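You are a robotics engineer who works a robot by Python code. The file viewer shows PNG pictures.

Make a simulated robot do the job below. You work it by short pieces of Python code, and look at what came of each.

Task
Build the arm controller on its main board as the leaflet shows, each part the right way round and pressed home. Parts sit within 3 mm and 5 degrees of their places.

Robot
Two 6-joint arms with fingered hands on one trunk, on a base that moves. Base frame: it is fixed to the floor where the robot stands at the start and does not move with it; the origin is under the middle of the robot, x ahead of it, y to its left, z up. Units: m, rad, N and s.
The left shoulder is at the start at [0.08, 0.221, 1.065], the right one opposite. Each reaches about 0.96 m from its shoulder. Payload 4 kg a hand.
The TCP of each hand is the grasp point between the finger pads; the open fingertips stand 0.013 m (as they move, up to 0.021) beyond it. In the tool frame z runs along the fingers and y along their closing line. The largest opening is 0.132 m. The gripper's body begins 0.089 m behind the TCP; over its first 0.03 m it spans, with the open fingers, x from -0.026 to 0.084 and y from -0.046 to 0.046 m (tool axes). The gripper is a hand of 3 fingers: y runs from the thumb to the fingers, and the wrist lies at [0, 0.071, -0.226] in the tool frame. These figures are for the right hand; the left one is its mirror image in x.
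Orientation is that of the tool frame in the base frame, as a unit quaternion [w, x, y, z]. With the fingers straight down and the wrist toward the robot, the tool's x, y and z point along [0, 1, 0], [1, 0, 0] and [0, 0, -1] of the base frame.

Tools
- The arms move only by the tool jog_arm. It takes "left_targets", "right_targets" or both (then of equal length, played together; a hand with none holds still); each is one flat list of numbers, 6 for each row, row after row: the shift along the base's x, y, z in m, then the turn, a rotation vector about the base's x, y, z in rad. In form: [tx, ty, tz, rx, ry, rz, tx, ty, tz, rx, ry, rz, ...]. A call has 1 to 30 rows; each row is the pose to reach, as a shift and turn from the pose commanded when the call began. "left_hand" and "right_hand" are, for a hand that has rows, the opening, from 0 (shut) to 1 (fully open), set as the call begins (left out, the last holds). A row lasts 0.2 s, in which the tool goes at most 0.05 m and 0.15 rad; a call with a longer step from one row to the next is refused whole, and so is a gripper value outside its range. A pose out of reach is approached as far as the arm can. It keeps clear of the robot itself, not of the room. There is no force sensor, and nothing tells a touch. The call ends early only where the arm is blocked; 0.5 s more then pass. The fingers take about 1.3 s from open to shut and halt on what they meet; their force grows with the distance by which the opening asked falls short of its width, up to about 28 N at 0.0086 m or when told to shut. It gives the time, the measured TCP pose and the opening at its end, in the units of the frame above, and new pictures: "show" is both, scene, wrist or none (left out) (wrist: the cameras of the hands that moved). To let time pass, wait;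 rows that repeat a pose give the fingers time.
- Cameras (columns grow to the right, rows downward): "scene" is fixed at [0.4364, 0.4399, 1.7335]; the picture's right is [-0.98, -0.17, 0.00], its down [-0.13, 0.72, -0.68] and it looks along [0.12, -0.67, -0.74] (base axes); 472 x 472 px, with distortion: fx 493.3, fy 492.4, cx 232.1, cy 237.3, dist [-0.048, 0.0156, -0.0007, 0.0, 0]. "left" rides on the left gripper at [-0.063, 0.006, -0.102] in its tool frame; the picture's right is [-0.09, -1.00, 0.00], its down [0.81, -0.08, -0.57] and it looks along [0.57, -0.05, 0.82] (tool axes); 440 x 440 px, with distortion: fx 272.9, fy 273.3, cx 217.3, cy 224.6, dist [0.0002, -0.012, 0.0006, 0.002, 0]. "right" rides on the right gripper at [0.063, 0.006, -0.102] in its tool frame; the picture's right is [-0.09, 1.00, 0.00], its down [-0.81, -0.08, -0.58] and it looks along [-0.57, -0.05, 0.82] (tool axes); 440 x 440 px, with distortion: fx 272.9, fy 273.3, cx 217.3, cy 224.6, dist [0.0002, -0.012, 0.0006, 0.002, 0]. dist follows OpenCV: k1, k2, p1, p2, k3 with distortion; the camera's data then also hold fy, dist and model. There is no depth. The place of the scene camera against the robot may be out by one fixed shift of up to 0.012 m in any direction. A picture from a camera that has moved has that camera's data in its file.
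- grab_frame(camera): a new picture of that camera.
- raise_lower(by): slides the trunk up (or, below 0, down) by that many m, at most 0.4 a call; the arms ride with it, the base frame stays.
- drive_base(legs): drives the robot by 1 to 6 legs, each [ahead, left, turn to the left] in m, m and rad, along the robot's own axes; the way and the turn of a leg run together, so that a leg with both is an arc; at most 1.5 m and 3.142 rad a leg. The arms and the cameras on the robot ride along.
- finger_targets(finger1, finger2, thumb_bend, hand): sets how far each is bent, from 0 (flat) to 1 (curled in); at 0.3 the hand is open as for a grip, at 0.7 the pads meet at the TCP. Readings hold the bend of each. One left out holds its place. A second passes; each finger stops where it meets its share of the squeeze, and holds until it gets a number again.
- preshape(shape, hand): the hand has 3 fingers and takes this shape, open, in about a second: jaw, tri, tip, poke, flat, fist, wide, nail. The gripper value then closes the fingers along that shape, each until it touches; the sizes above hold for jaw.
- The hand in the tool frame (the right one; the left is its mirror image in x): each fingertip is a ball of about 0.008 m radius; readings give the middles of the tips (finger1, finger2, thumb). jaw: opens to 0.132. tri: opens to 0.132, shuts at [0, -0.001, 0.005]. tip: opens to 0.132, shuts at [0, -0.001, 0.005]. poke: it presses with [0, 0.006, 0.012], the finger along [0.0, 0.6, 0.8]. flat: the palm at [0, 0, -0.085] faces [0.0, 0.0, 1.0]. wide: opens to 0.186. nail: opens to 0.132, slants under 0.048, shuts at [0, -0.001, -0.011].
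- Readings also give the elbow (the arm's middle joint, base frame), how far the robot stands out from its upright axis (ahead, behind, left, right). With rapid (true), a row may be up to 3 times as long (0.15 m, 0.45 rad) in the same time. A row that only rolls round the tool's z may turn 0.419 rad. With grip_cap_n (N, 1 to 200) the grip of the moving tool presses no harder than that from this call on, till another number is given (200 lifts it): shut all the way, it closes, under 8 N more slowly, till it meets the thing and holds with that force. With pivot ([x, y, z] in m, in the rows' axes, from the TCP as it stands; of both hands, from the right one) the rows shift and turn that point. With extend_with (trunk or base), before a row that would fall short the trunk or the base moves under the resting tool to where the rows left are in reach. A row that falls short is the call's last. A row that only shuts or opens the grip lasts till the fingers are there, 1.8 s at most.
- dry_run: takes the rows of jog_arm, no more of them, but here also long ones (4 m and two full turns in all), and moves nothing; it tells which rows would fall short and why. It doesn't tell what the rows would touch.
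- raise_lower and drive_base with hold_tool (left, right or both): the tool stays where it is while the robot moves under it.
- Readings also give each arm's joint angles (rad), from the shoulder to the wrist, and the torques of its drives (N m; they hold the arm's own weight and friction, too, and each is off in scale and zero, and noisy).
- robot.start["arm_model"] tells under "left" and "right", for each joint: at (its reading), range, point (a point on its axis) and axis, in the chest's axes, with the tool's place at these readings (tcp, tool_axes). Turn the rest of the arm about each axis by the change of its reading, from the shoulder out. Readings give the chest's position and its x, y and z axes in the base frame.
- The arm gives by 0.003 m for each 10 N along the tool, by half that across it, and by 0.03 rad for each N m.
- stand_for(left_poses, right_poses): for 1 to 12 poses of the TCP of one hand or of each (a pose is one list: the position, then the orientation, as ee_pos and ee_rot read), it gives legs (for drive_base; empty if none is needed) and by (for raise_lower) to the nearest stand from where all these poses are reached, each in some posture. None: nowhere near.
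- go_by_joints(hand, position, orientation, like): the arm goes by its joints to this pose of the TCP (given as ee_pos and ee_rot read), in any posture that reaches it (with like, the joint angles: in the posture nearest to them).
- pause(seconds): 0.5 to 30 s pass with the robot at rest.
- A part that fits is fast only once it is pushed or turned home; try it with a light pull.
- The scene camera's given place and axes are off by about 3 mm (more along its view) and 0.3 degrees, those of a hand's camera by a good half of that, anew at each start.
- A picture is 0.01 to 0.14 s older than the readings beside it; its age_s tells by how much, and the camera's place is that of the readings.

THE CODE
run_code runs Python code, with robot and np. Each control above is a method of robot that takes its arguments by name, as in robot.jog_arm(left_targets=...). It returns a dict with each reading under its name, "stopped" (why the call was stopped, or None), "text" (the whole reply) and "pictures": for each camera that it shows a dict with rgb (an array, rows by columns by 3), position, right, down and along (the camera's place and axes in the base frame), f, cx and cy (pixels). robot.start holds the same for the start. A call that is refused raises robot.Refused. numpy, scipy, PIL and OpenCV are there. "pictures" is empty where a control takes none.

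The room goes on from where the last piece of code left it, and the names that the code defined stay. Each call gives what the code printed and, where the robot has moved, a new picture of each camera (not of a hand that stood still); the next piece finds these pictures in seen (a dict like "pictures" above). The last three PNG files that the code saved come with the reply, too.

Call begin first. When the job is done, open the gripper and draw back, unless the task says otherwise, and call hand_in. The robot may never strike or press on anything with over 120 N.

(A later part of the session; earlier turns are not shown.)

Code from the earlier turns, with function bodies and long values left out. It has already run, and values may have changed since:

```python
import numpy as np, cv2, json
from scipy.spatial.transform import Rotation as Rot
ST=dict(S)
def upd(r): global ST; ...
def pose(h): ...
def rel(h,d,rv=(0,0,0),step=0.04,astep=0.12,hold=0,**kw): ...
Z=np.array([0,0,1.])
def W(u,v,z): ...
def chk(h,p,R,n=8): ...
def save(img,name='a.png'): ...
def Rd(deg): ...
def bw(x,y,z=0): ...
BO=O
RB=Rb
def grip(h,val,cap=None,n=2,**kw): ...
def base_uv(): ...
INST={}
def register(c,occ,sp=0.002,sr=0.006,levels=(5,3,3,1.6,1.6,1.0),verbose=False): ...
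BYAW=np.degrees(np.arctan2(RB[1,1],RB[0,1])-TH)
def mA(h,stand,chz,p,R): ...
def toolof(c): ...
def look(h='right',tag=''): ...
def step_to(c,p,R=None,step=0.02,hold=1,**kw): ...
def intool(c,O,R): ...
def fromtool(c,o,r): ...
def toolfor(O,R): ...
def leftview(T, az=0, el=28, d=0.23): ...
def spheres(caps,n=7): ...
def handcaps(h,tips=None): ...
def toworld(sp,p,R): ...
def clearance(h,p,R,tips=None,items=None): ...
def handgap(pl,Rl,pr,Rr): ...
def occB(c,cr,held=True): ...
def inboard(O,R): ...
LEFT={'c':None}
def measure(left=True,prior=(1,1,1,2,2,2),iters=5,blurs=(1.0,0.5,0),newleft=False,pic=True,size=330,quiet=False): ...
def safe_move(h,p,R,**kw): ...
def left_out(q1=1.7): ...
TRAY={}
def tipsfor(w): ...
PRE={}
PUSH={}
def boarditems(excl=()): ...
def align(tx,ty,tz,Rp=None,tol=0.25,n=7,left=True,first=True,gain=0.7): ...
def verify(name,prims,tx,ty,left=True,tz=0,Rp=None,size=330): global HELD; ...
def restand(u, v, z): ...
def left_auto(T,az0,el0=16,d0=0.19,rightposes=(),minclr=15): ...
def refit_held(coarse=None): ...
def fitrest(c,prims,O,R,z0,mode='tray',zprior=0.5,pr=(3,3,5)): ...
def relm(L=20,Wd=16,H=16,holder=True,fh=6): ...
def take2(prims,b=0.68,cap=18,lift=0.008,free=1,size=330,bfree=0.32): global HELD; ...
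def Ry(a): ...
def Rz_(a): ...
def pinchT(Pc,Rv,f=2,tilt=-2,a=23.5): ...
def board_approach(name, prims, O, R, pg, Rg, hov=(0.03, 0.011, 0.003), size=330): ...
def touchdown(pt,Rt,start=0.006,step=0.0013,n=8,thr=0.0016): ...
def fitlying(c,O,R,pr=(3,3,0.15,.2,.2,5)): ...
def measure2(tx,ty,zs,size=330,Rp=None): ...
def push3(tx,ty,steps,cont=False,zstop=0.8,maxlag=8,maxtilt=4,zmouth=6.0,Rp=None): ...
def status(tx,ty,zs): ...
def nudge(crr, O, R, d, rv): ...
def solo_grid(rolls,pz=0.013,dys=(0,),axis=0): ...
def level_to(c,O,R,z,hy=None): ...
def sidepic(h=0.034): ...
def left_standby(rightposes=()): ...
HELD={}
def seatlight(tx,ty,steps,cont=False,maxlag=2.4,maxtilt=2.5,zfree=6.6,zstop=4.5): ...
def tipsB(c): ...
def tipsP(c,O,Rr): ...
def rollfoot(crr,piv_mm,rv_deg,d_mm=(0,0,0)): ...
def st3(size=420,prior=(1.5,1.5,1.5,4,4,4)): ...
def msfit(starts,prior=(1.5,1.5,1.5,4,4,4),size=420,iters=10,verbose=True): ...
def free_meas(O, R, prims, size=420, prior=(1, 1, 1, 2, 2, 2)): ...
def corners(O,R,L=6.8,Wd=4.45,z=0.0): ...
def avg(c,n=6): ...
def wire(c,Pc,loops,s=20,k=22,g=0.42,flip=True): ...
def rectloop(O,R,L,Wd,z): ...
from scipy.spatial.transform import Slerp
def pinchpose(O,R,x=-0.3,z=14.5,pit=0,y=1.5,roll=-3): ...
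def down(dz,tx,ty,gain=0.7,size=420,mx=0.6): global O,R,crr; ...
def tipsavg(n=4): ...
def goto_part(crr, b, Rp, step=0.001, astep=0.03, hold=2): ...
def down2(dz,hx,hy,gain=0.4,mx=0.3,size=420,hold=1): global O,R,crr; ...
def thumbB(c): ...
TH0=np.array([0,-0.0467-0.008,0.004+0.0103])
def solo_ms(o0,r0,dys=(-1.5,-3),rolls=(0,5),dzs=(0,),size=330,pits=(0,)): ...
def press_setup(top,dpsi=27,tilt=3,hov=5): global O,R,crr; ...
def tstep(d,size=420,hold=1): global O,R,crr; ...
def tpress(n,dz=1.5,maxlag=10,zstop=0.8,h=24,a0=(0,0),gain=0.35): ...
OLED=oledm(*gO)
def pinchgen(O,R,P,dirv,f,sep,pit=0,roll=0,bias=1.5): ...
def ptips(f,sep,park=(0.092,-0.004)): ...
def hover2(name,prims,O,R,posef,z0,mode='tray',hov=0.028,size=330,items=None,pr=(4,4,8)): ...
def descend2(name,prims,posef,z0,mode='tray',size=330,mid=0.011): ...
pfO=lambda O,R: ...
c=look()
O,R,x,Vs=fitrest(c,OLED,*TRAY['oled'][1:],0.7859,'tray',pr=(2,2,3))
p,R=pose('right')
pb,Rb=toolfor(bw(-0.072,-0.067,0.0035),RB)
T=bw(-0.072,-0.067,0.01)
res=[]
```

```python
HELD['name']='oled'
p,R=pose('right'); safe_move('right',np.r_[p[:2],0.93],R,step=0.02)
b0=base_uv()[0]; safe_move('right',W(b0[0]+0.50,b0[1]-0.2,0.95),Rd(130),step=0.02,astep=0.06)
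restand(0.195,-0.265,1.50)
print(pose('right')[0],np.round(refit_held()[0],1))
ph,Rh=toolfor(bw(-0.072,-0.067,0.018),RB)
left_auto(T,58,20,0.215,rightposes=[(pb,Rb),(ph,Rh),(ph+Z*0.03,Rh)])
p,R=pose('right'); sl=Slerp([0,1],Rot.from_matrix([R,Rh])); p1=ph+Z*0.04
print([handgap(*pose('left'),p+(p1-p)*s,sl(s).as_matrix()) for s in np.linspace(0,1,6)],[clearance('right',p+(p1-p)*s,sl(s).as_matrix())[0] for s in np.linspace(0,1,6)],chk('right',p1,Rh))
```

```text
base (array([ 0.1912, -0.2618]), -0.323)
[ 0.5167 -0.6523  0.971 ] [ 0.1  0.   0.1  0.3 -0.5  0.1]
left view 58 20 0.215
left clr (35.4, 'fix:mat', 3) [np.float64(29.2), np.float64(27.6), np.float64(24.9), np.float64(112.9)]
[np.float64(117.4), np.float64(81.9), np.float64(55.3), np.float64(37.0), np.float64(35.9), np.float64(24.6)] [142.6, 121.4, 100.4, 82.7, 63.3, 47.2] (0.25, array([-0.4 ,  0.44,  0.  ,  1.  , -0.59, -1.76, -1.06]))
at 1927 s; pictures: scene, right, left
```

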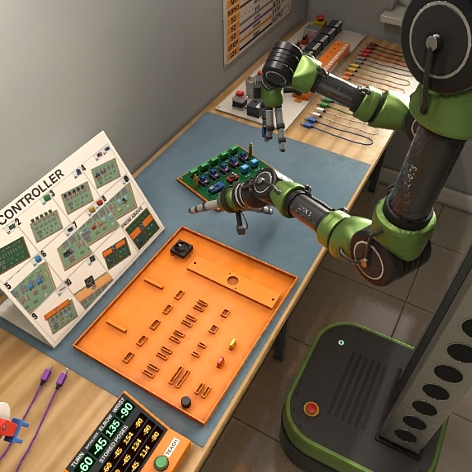

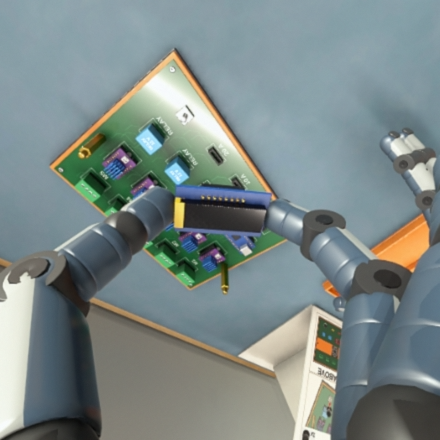

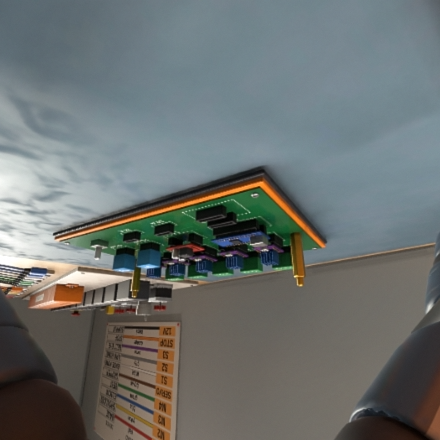

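```python
safe_move('right',p1,Rh,step=0.02,astep=0.06,hold=1)
cr=look('right'); crr,n1=register(cr,occB(cr,cr),levels=(12,8,5,3,3,1.6,1.6)); print(n1,np.round((toolof(crr)[0]-toolof(cr)[0])*1000,1))
step_to(crr,ph,Rh,step=0.01,hold=2)
crr,O,R=measure(True,prior=(2,2,2,4,4,4),iters=10,blurs=(2,1.5,1,0.5,0),size=500,newleft=True)
print(tipsP(crr,O,R).tolist())
cl=avg(HELD['cams'][1],6)
So=bw(-0.072,-0.067,0)
loops=[(rectloop(So+RB@np.array([0,s*0.008,0]),RB,20.6,2.9,7.5),(255,255,0)) for s in (-1,1)]+[(rectloop(O+R@np.array([0,s*0.008,0]),R,19.5,1.8,zz),col) for s in (-1,1) for zz,col in ((0,(255,0,0)),(4.1,(0,255,255)))]
save(wire(cl,bw(-0.072,-0.067,0.017),loops,s=36,k=12,g=0.5),'b.png')
```

```text
0.8011816740036011 [-1.3 -1.2  0.3]
part [-73.35 -68.06  18.2 ] [ 0.54 -0.38 -0.36] tcp [-69.31 -73.55  30.72] slip [-0.2 -0.   0.3 -1.  -0.2 -0.1] ncc [0.85 0.6 ] w 0.1045
[[-84.03, -37.12, 20.54], [-27.2, 0.75, 7.96], [29.7, -0.23, 8.37]]
at 1931 s; pictures: scene, right, a.png, b.png
```

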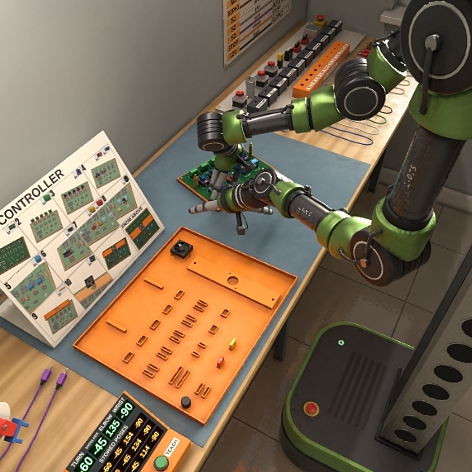

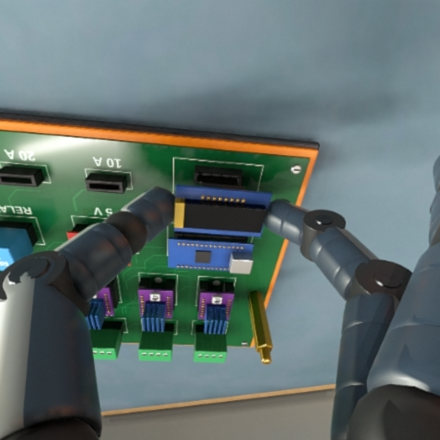

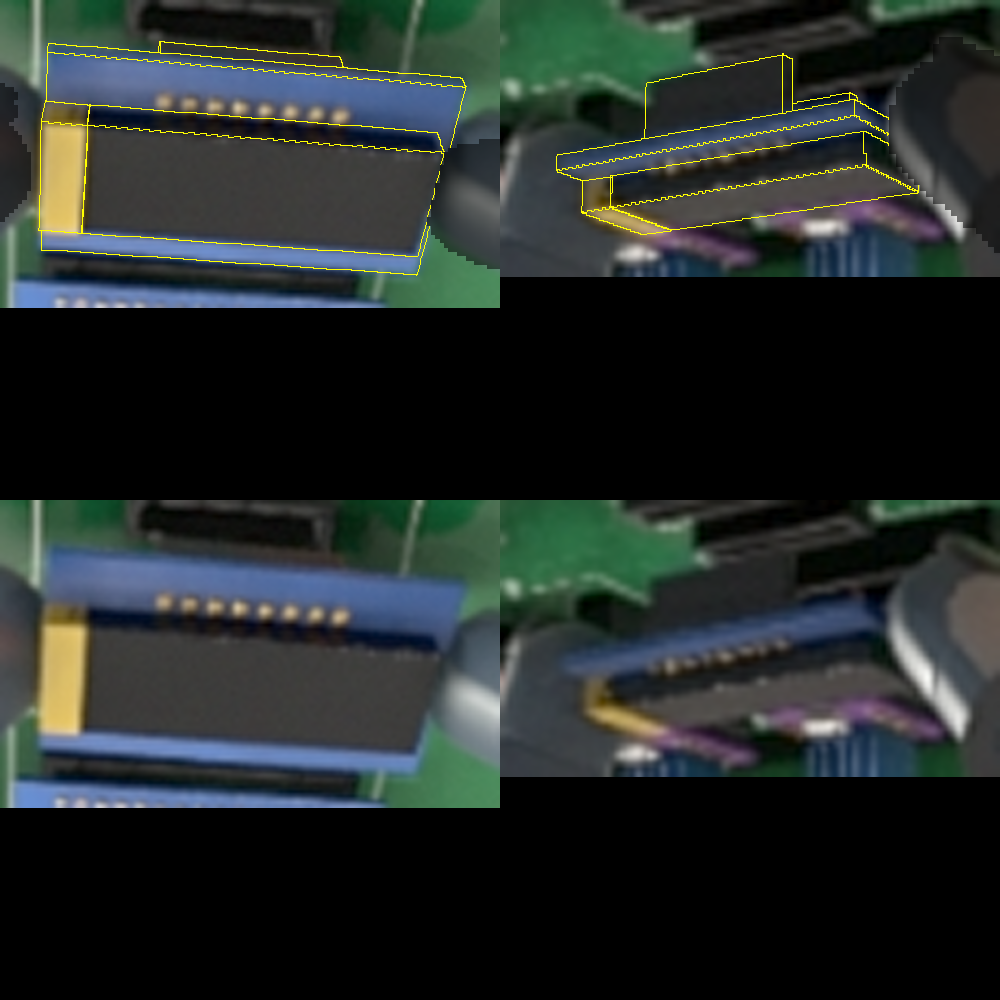

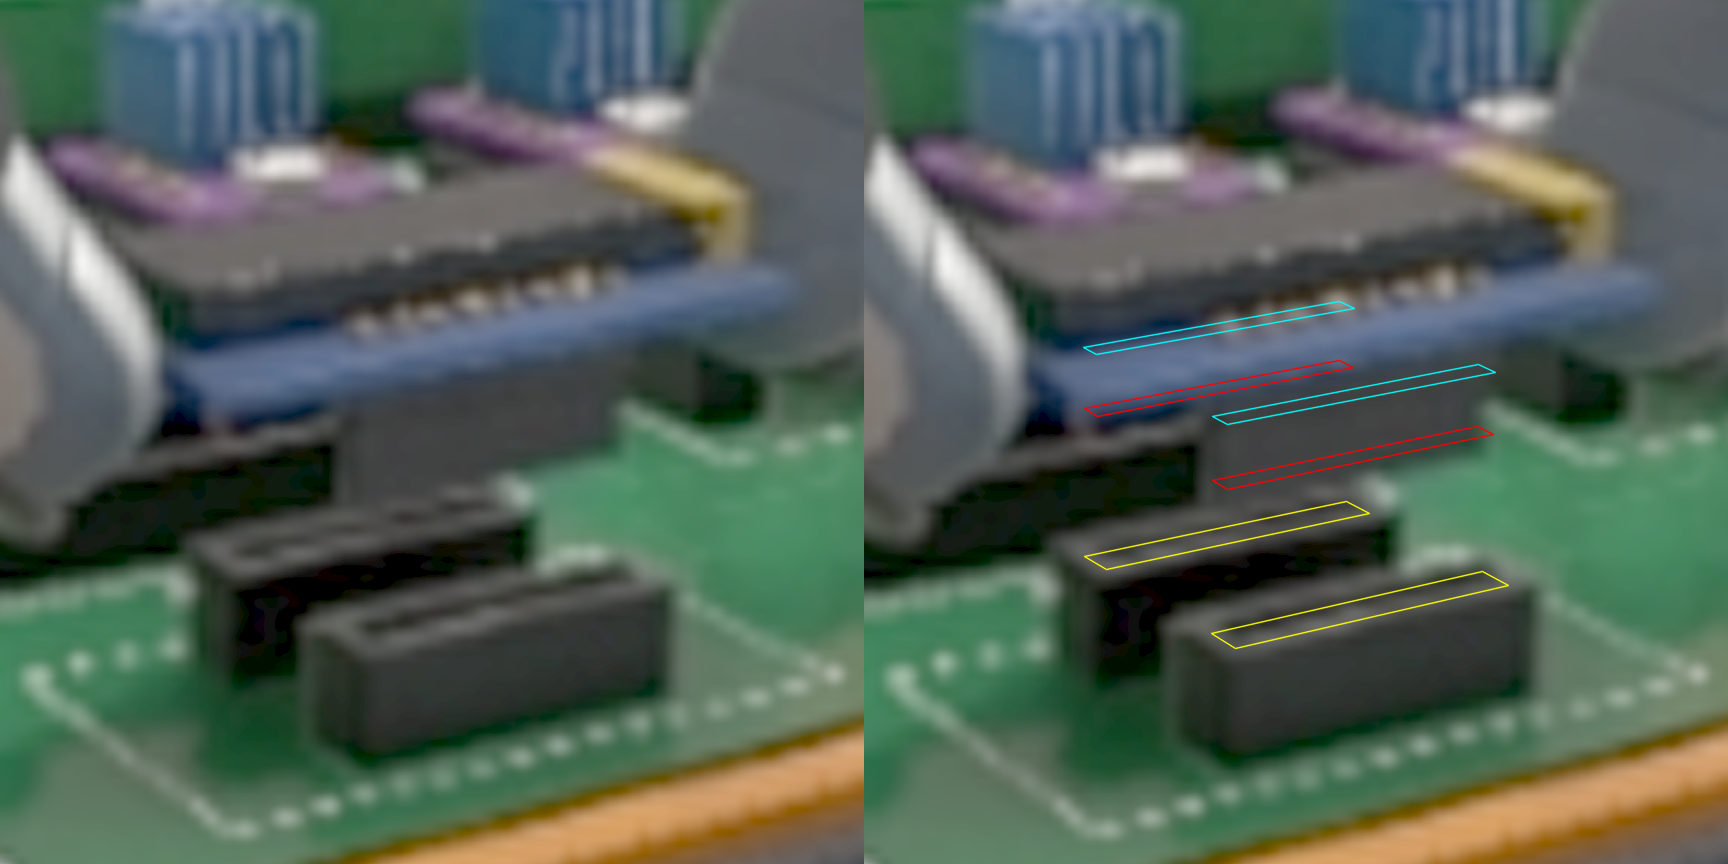

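```python
goto_part(crr,(-72,-67,11.5),np.eye(3),step=0.002,hold=3)
crr,O,R=measure(True,prior=(1.5,1.5,1.5,3,3,3),iters=8,blurs=(1.5,1,0.5,0),size=500)
ok=align(-72,-67,11.2,tol=0.25,n=5,first=False); print(ok)
crr=HELD['cams'][0]; O,R=fromtool(crr,HELD['o'],HELD['r'])
cl=avg(HELD['cams'][1],6); cr=avg(crr,4)
loops=[(rectloop(So+RB@np.array([0,s*0.008,0]),RB,20.6,2.9,7.5),(255,255,0)) for s in (-1,1)]+[(rectloop(O+R@np.array([0,-0.008,0]),R,19.5,1.8,-1.5),(255,0,0))]
save(np.vstack([wire(cl,bw(-0.072,-0.072,0.010),loops,s=26,k=15,g=0.5),wire(cr,bw(-0.072,-0.075,0.008),loops,s=39,k=10,g=0.5)]),'b.png')
```

```text
part [-71.37 -66.71  11.29] [ 0.24 -0.35 -0.01] tcp [-67.27 -72.01  23.65] slip [-0.1  0.   0.2 -0.2  0.1 -0.2] ncc [0.84 0.59] w 0.1045
part [-71.36 -66.74  11.31] [ 0.16 -0.39 -0.04] tcp [-67.27 -72.01  23.64] slip [-0.   0.   0.   0.   0.1 -0. ] ncc [0.84 0.59] w 0.1045
part [-71.44 -66.83  11.29] [ 0.06 -0.39 -0.04] tcp [-67.35 -72.08  23.6 ] slip [-0.   0.   0.   0.1  0.1  0. ] ncc [0.84 0.59] w 0.1045
part [-72.01 -67.24  10.43] [ 0.23 -0.38 -0.01] tcp [-67.89 -72.51  22.74] slip [ 0.  -0.   0.  -0.1 -0.2  0. ] ncc [0.84 0.59] w 0.1045
True
at 1935 s; pictures: scene, right, a.png, b.png
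```

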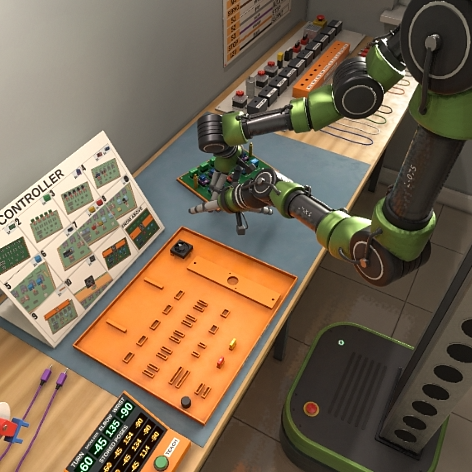

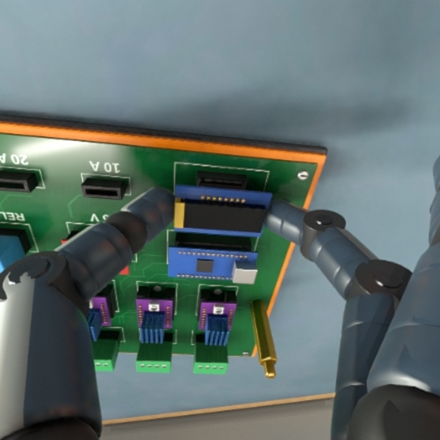

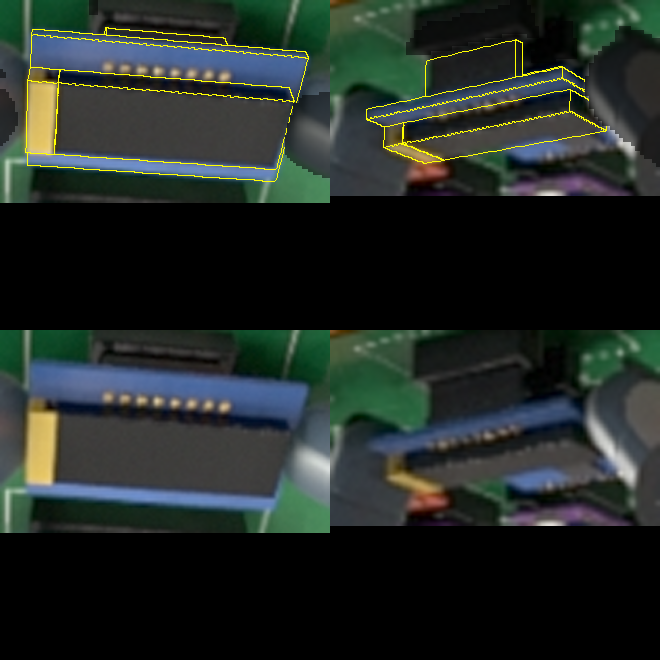

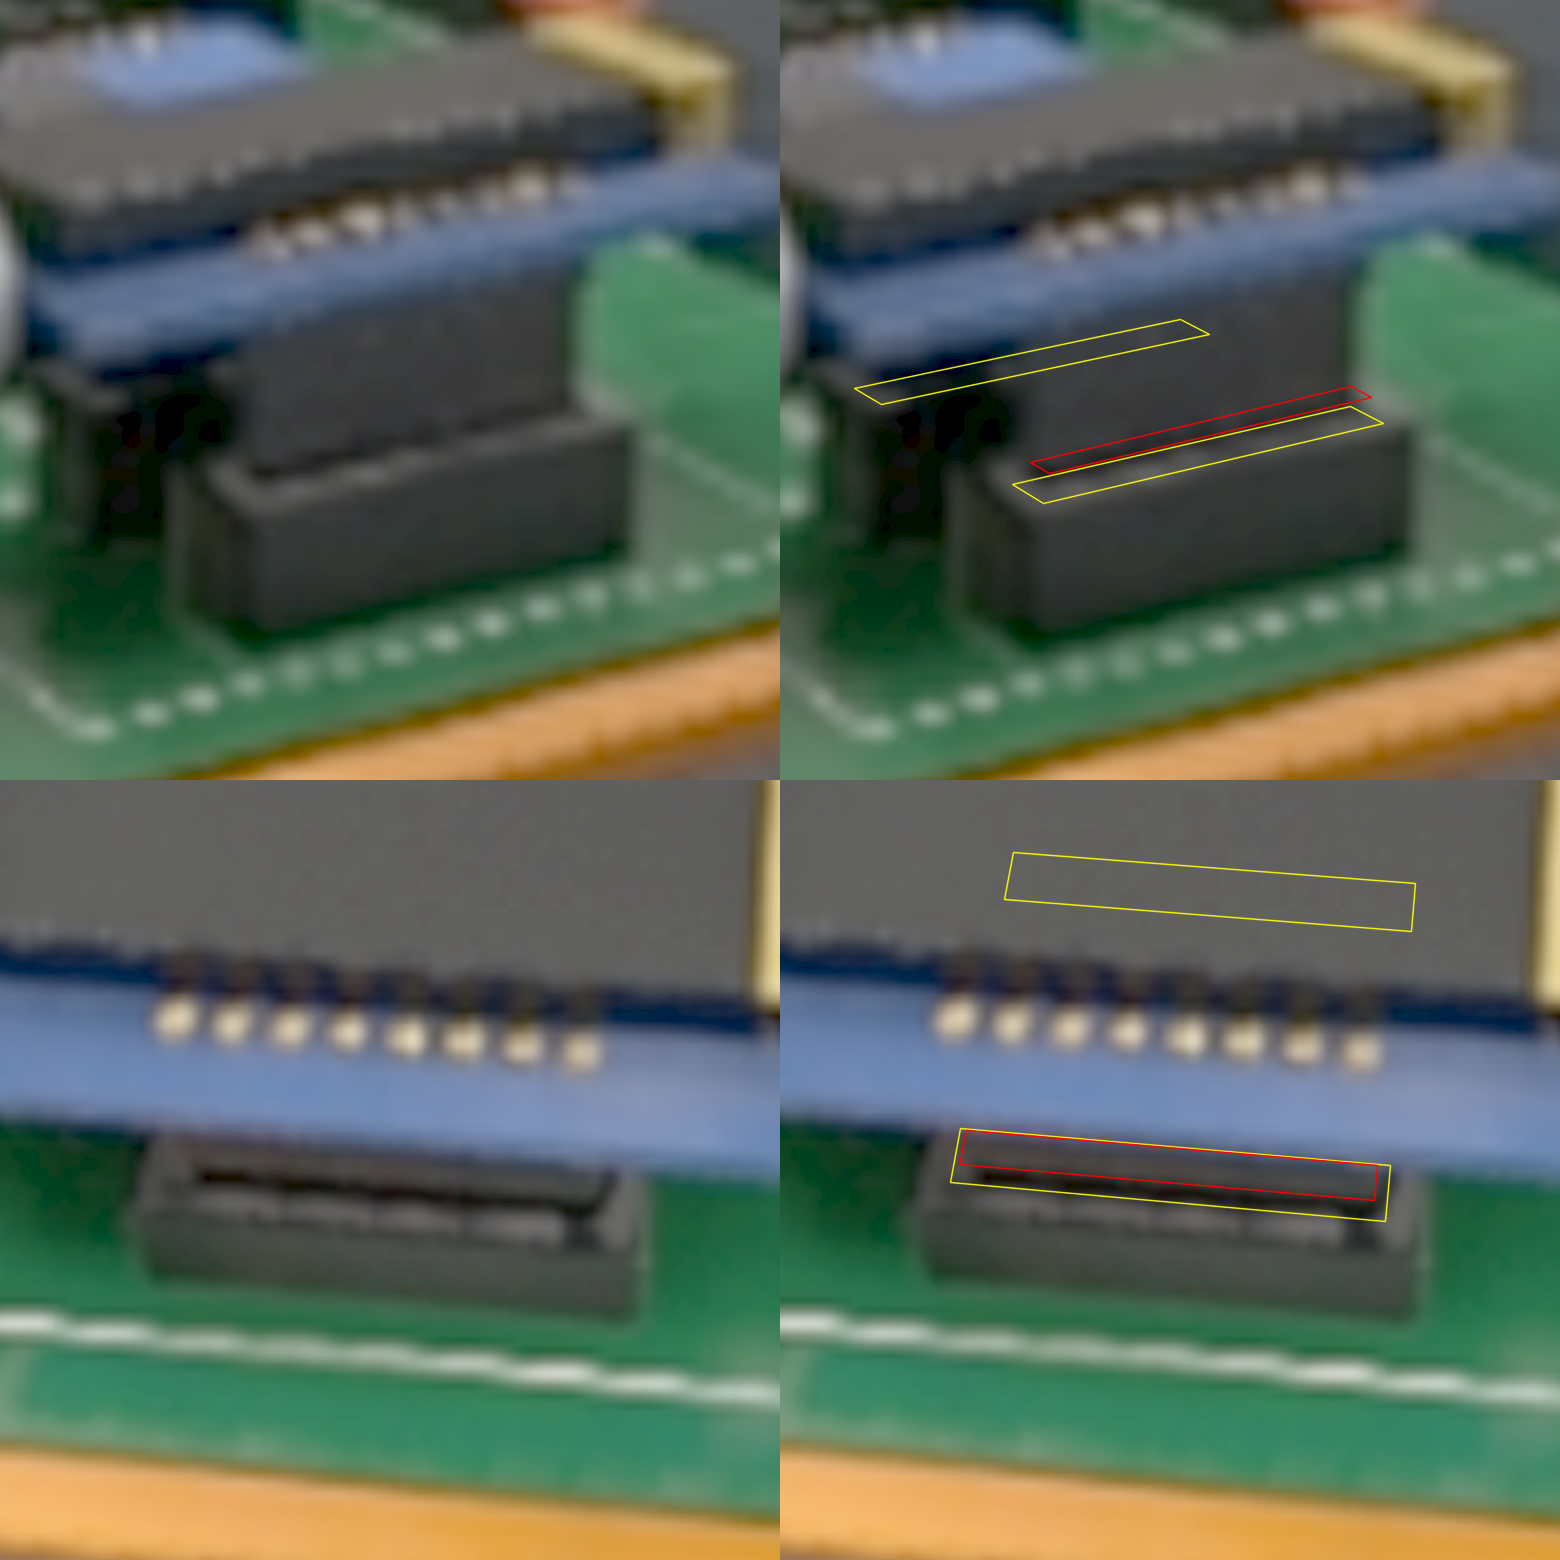

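```python
PUSH['cmd']=(RB.T@(toolof(crr)[0]-BO))[2]*1000
for dz in (1.0,)*5:
    b,a=down(dz,-72,-67,gain=0.4,mx=0.2,size=500)
    if np.abs(a).max()>2.5 or PUSH['lag']>2.4: break
```

```text
part [-71.96 -67.27  10.4 ] [ 0.5 -0.4 -0. ] tcp [-67.8 -72.5  22.7] lag 1.0 tipsP [[-27.2, 0.8, 7.9], [29.7, 0.0, 8.0]] [13.29, -0.58, 4.82]
part [-71.8  -66.85   9.55] [ 1.3 -0.5 -0.1] tcp [-67.7 -72.3  21.8] lag 1.1 tipsP [[-27.2, 0.8, 7.8], [29.7, 0.0, 7.9]] [13.74, 0.02, 5.28]
part [-72.4  -67.48   8.49] [ 0.  -0.4 -0. ] tcp [-68.3 -72.7  20.9] lag 1.1 tipsP [[-27.2, 0.8, 8.0], [29.7, 0.0, 8.0]] [13.31, -0.77, 4.37]
part [-72.06 -67.45   7.29] [-2.3 -0.7 -0.1] tcp [-67.9 -72.1  19.5] lag 0.7 tipsP [[-27.1, 1.0, 7.9], [29.8, 0.3, 7.7]] [13.6, -0.65, 5.34]
part [-71.88 -67.44   6.4 ] [-2.6 -0.6  0. ] tcp [-67.7 -72.   18.6] lag 0.8 tipsP [[-27.1, 1.1, 7.9], [29.8, 0.3, 7.8]] [13.66, -0.5, 5.01]
at 1939 s; pictures: scene, right, a.png
```

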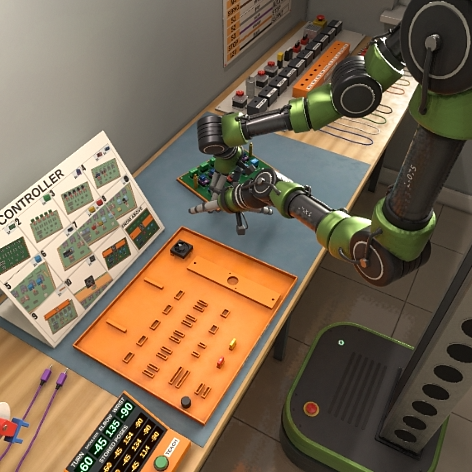

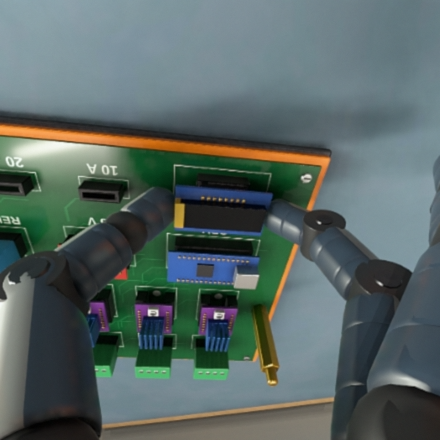

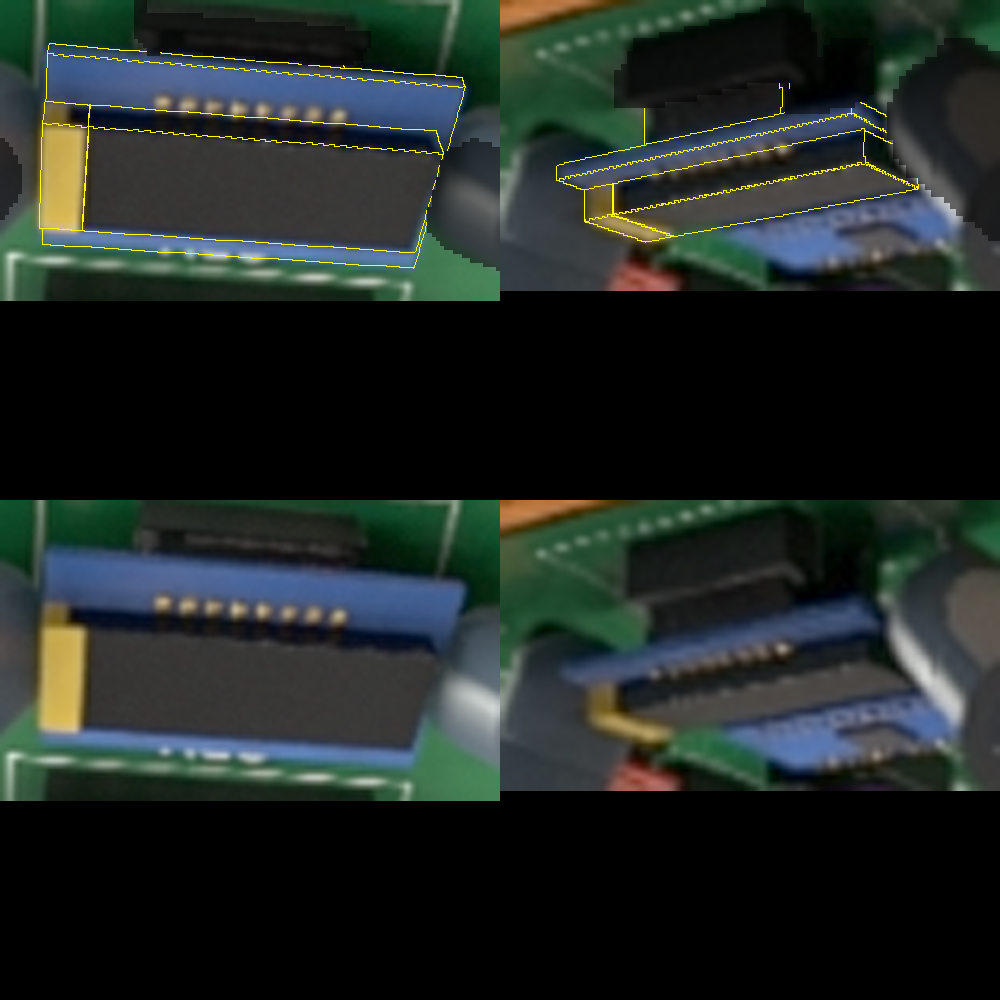

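```python
for dz in (1.0,)*6:
    b,a=down2(dz,-67.8,-72.4,size=500)
    if np.abs(a).max()>4 or PUSH['lag']>2.4: break
```

```text
part [-72.09 -67.45   5.13] [-1.8 -0.4  0.1] tcp [-68.  -72.4  17.4] lag 0.7 dz 12.3 tipsP [[-27.2, 0.9, 7.9], [29.7, -0.0, 8.0]] [13.56, 4.97]
part [-71.98 -67.41   4.64] [-1.6 -0.5  0.1] tcp [-67.8 -72.3  17. ] lag 1.2 dz 12.3 tipsP [[-27.2, 1.0, 8.0], [29.7, 0.1, 8.0]] [13.5, 5.05]
part [-72.98 -67.46   4.23] [-0.9 -0.1 -1.1] tcp [-69.3 -71.6  16.9] lag 2.2 dz 12.7 tipsP [[-25.4, 1.1, 7.8], [31.6, 2.7, 5.0]] [12.28, 4.29]
part [-71.7  -67.21   3.88] [0.6 1.  0.1] tcp [-67.5 -71.8  16.3] lag 2.5 dz 12.4 tipsP [[-27.1, 2.1, 7.0], [28.6, 1.3, 5.4]] [11.66, 3.62]
at 1942 s; pictures: scene, a.png
```

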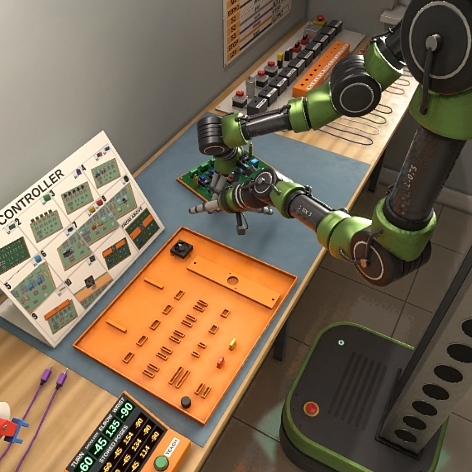

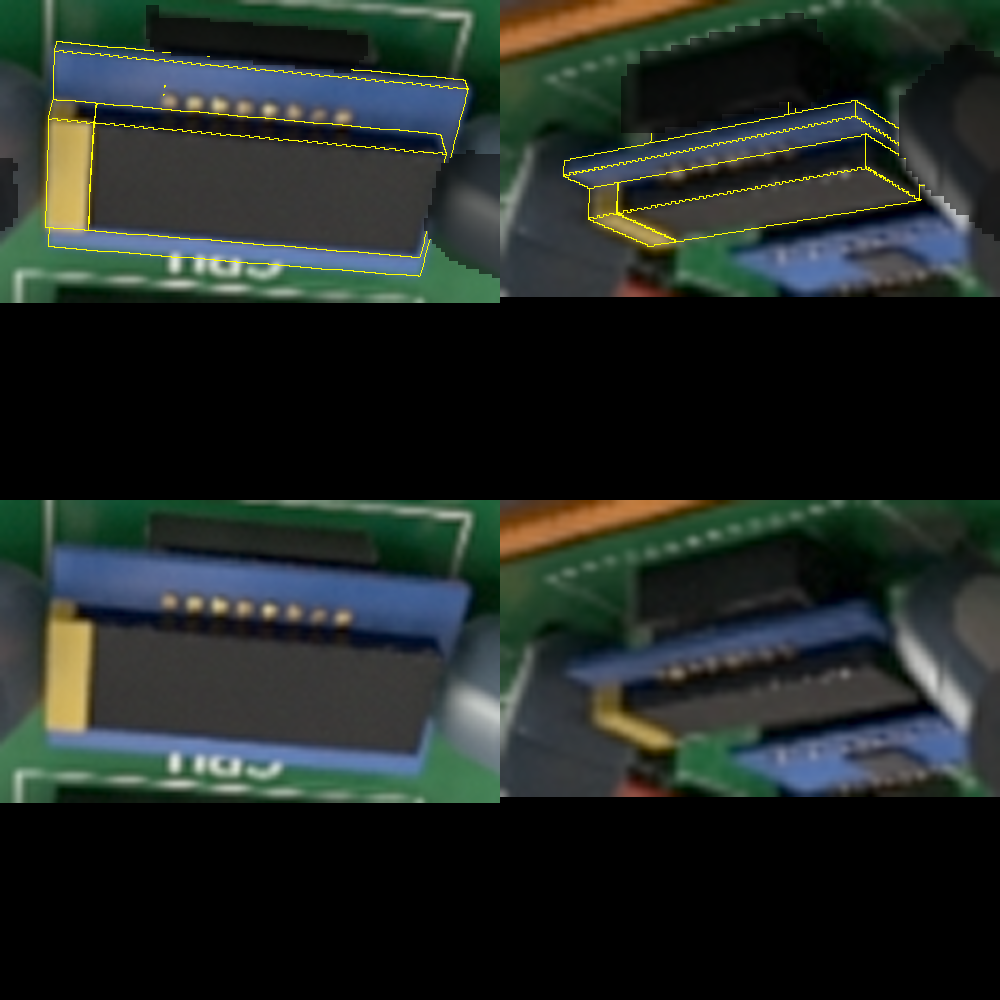

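```python
rel('right',[0,0,0.002],step=0.002,hold=1)
r=upd(robot.finger_targets(hand='right',finger2=0.56,thumb_bend=0.56)); r=upd(robot.pause(seconds=0.5)); print(r['right_fingertips'])
rel('right',[0,0,0.02],step=0.005,hold=1)
b,a=verify('oled',OLED,-72,-67,tz=3.6,size=500)
```

```text
[[0.0128, 0.0931, -0.0043], [-0.0119, 0.0305, 0.0057], [-0.0001, -0.032, 0.0037]]
oled seat [-71.62 -67.49   3.72] [ 0.25 -0.3   0.53] ncc [0.84 0.57]
at 1945 s; pictures: scene, right, a.png
```

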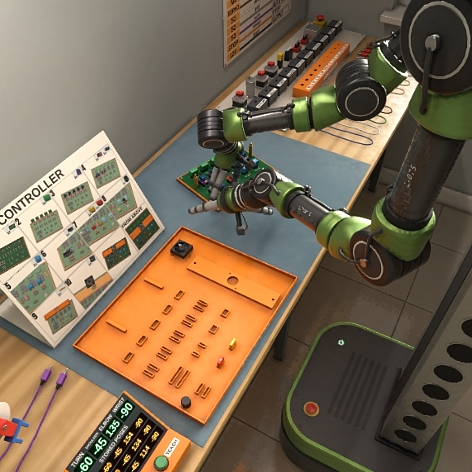

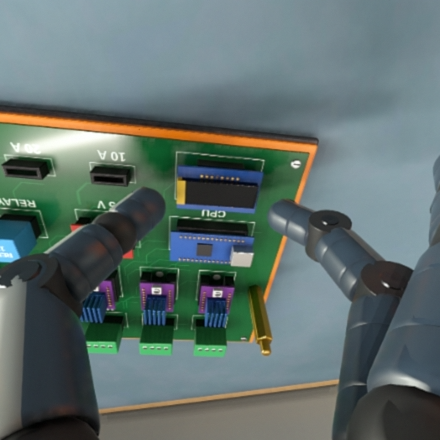

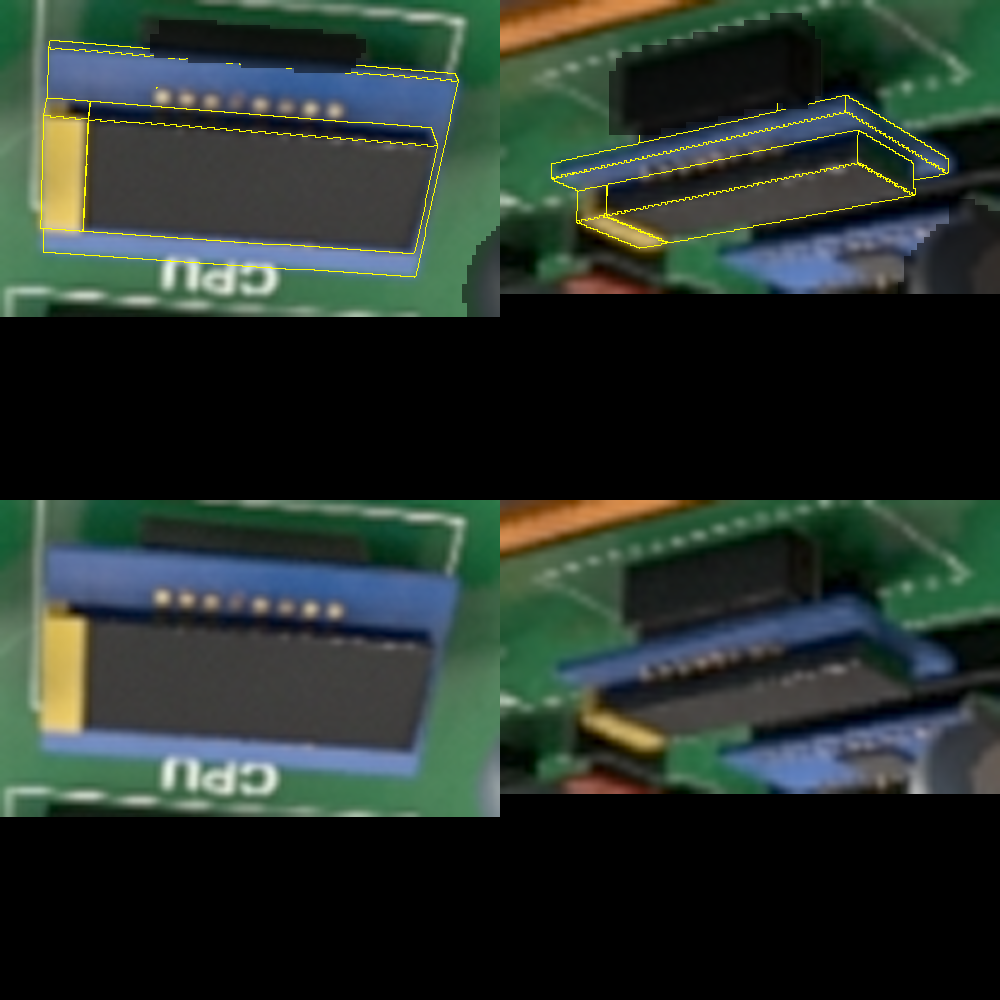

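```python
top=bw(-0.072,-0.067,0.0170); t75=tipsfor(0.075)
for dpsi in (-80,-70,-60,-45,-30,0,27,45):
    Rt=Rd(BYAW+180+dpsi)@Rot.from_rotvec([np.radians(0),0,0]).as_matrix(); pt=top-Rt@TH0
    a_=toworld(spheres(handcaps('left')),*pose('left')); b_=toworld(spheres(handcaps('right',t75)),pt,Rt)
    print(dpsi,chk('right',pt,Rt)[0],round(1000*(np.linalg.norm(a_[:,None,:3]-b_[None,:,:3],axis=2)-a_[:,None,3]-b_[None,:,3]).min(),1),clearance('right',pt-Z*0.004,Rt,tips=t75,items=boarditems(['oled'])))
```

```text
-80 -9 3.9 (5.7, 'fix:soleda', 14)
-70 0.37 3.4 (5.6, 'fix:soleda', 14)
-60 0.37 4.0 (5.6, 'fix:soleda', 14)
-45 0.38 8.7 (5.6, 'fix:soleda', 14)
-30 0.39 5.5 (5.6, 'fix:soleda', 14)
0 0.42 5.9 (5.6, 'fix:soleda', 13)
27 0.13 8.5 (5.6, 'fix:soleda', 13)
45 -0.46 40.7 (5.6, 'fix:soleda', 13)
at 1945 s; pictures: none, as the robot has not moved
```

```python
pl,Rl=leftview(T,58,20,0.245); print(chk('left',pl,Rl)[0]); safe_move('left',pl,Rl,step=0.02,hold=1); LEFT['c']=None
rel('right',[0,0,0.012],step=0.01)
HELD=dict(prims=OLED); O,R=bw(-0.072,-0.067,0.0037),RB.copy(); oled_inst=INST.pop('oled')
TP=dict(h=13.3,xy=(-72,-67))
tb=press_setup(top,dpsi=-45,tilt=0)
def tsimple(dz,size=400):
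    global crr,O,R
    r=rel('right',[0,0,-dz*1e-3],step=0.002,hold=1); PUSH['cmd']-=dz
    cr=look('right'); crr,n1=register(cr,occB(cr,cr),levels=(5,3,3,1.6,1.6)); HELD['o'],HELD['r']=intool(crr,O,R)
    crr,O,R=measure(True,prior=(1,1,1.5,2,2,2),iters=7,blurs=(1.5,1,0.5,0),size=size,quiet=True)
    b,a=inboard(O,R); tb=thumbB(crr); PUSH['lag']=tb[2]-PUSH['cmd']
    print('part',np.round(b,2),np.round(a,1),'nail',np.round(tb,1),'lag %.1f'%PUSH['lag'],ST['right_joint torques'][1:4:2],r['stopped'] or ''); return b,a,tb
for dz in (6,3,3,3,3,3):
    b,a,tb=tsimple(dz)
    if PUSH['lag']>14 or np.hypot(tb[0]+72,tb[1]+67)>4.5: break
rel('right',[0,0,(PUSH['lag']+16)*1e-3],step=0.004,hold=2)
b,a=verify('oled',OLED,-72,-67,tz=3.6,size=500)
```

```text
1.0
press pose 0.34 21.6 (1.3, 'fix:soleda', 14)
Traceback (most recent call last):
  File "code363", line 6, in <module>
    tb=press_setup(top,dpsi=-45,tilt=0)
  File "code343", line 11, in press_setup
    cr=look('right'); crr,n1=register(cr,occB(cr,cr),levels=(5,3,3,1.6,1.6)); step_to(crr,pt+Z*hov*1e-3,Rt,step=0.003,hold=2)
                                         ~~~~^^^^^^^
  File "code55", line 7, in occB
    if held and HELD: m|=cv2.dilate(silmask(c,faces(HELD['prims'],*fromtool(cr,HELD['o'],HELD['r']))).astype(np.uint8),np.ones((5,5),np.uint8))>0
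                                                                               ~~~~^^^^^
KeyError: 'o'
at 1951 s; pictures: scene, right, left
```

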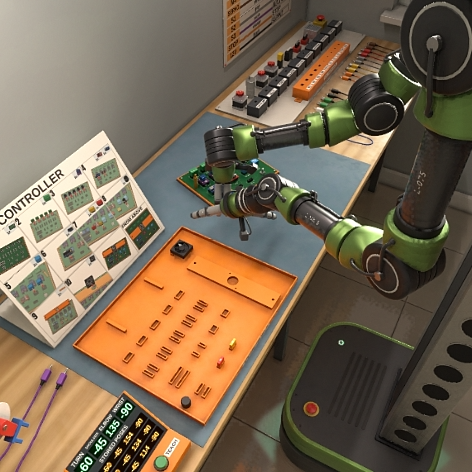

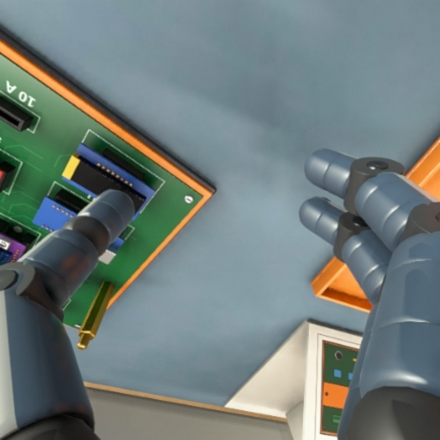

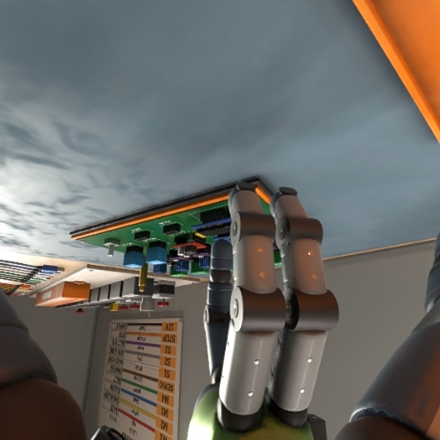

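```python
c=look('right'); HELD=dict(prims=OLED); HELD['o'],HELD['r']=intool(c,O,R)
def press_setup(top,dpsi=27,tilt=3,hov=5):
    global crr,O,R
    grip('right',0.075/0.132,cap=200,n=4)
    Rt=Rd(BYAW+180+dpsi)@Rot.from_rotvec([np.radians(tilt),0,0]).as_matrix(); pt=top-Rt@TH0
    print('press pose',chk('right',pt,Rt)[0],handgap(*pose('left'),pt-Z*0.008,Rt),clearance('right',pt-Z*0.008,Rt))
    assert handgap(*pose('left'),pt-Z*0.008,Rt)>10
    p,Rr=pose('right')
    if p[2]<pt[2]+0.015: safe_move('right',np.r_[p[:2],pt[2]+0.016],Rr)
    safe_move('right',np.r_[pt[:2],max(pose('right')[0][2],pt[2]+0.015)],Rt); safe_move('right',pt+Z*(hov+3)*1e-3,Rt,step=0.005,hold=1)
    cr=look('right'); HELD['o'],HELD['r']=intool(cr,O,R); crr,n1=register(cr,occB(cr,cr),levels=(5,3,3,1.6,1.6)); step_to(crr,pt+Z*hov*1e-3,Rt,step=0.003,hold=2)
    cr=look('right'); HELD['o'],HELD['r']=intool(cr,O,R)
    crr,O,R=free_meas(O,R,HELD['prims']); tb=thumbB(crr); PUSH['cmd']=tb[2]; print('nail',np.round(tb,1)); return tb
def tsimple(dz,size=400):
    global crr,O,R
    r=rel('right',[0,0,-dz*1e-3],step=0.002,hold=1); PUSH['cmd']-=dz
    cr=look('right'); HELD['o'],HELD['r']=intool(cr,O,R); crr,n1=register(cr,occB(cr,cr),levels=(5,3,3,1.6,1.6)); HELD['o'],HELD['r']=intool(crr,O,R)
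    crr,O,R=measure(True,prior=(1,1,1.5,2,2,2),iters=7,blurs=(1.5,1,0.5,0),size=size,quiet=True)
    b,a=inboard(O,R); tb=thumbB(crr); PUSH['lag']=tb[2]-PUSH['cmd']
    print('part',np.round(b,2),np.round(a,1),'nail',np.round(tb,1),'lag %.1f'%PUSH['lag'],ST['right_joint torques'][1:4:2],r['stopped'] or ''); return b,a,tb
tb=press_setup(top,dpsi=5,tilt=0)
for dz in (6,3,3,3,3,3):
    b,a,tb=tsimple(dz)
    if PUSH['lag']>14 or np.hypot(tb[0]+72,tb[1]+67)>4.5: break
```

```text
press pose 0.6 25.6 (1.3, 'fix:soleda', 13)
part [-71.68 -67.29   3.44] [ 0.2  -0.28  0.57] tcp [ -67.14 -121.73   36.44] slip [-0.4 -0.1 -0.3 -0.4  0.   0.6] ncc [0.94 0.51] w 0.0753
 corners [[-64.9, -62.8, 3.5], [-64.8, -71.7, 3.5], [-78.5, -62.9, 3.4], [-78.4, -71.8, 3.4]]
 tipsB [[-74.99, -167.46, 30.58], [-71.25, -75.51, 32.15]]  tipsP [[-4.17, -100.03, 27.52], [0.49, -8.12, 28.74]] 5.33
nail [-72.2 -67.3  22.2]
part [-71.62 -67.34   3.5 ] [ 0.  -0.5  0.5] nail [-72.7 -67.2  16.6] lag 0.5 [8.17, 4.93] 
part [-71.66 -67.25   3.52] [-0.1 -0.5  0.4] nail [-72.8 -66.4  16.4] lag 3.2 [6.81, 4.26] 
part [-71.83 -67.19   3.5 ] [-0.1 -0.6  0.3] nail [-73.1 -65.5  16.7] lag 6.5 [5.58, 2.64] 
part [-71.87 -67.19   3.45] [-0.4 -0.5  0.4] nail [-73.1 -65.6  16.5] lag 9.4 [4.24, 1.92] 
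part [-71.94 -67.2    3.53] [-0.1 -0.2  0.6] nail [-73.1 -65.8  16.6] lag 12.4 [4.33, 0.59] 
part [-71.84 -67.1    3.33] [ 0.1 -0.6  0.4] nail [-73.  -66.1  16.7] lag 15.6 [2.36, -1.38]
at 1962 s; pictures: scene, right, a.png
```

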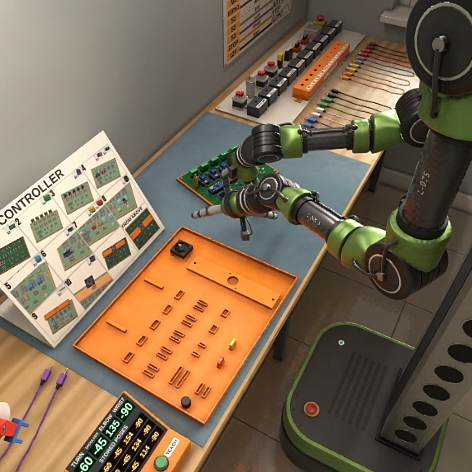

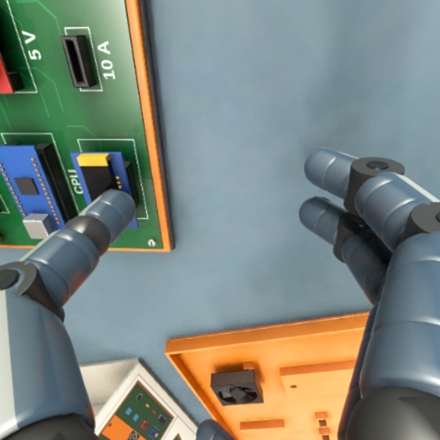

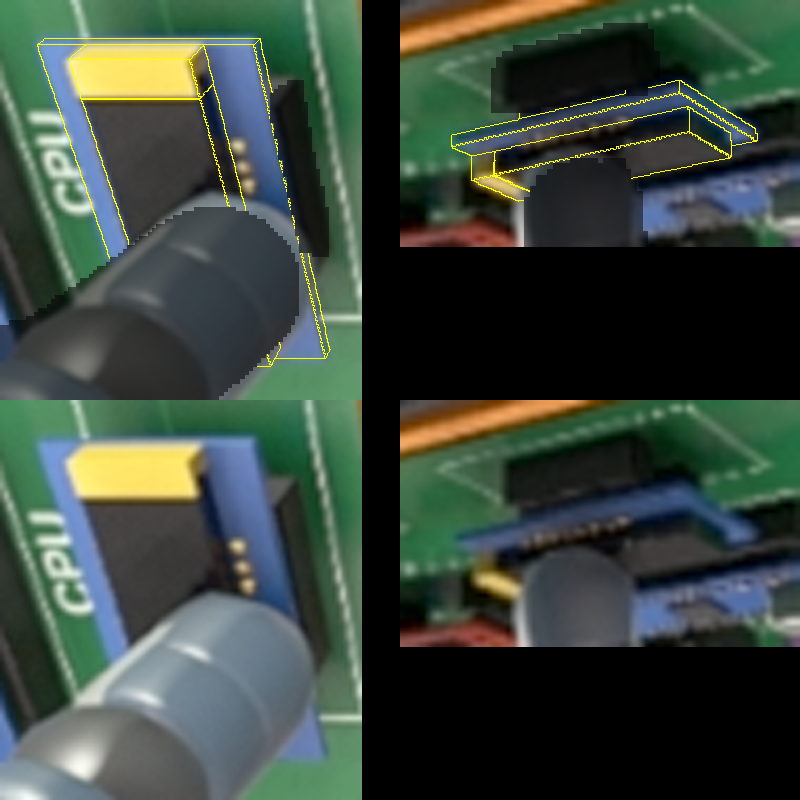

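```python
rel('right',[0,0,(PUSH['lag']+20)*1e-3],step=0.004,hold=2)
b,a=verify('oled',OLED,-72,-67,tz=3.5,size=400)
p,R=pose('right'); safe_move('right',np.r_[p[:2],0.90],R)
b0=base_uv()[0]; safe_move('right',W(b0[0]+0.50,b0[1]-0.2,0.97),Rd(150))
left_out()
for k in ('F1','F2'): print(k,[(p['name'],np.round(p['poly'].min(0)*1000,1).tolist(),np.round(p['poly'].max(0)*1000,1).tolist(),round(p['z0']*1000,1),round(p['z1']*1000,1)) for p in TRAY[k][0]])
```

```text
oled seat [-71.74 -67.19   3.67] [ 0.31 -0.61  0.6 ] ncc [0.91 0.58]
F1 [('F1', [-9.5, -3.0], [9.5, 3.0], 0.0, 23.0)]
F2 [('F2', [-9.5, -3.0], [9.5, 3.0], 0.0, 23.0)]
at 1976 s; pictures: scene, right, left, a.png
```

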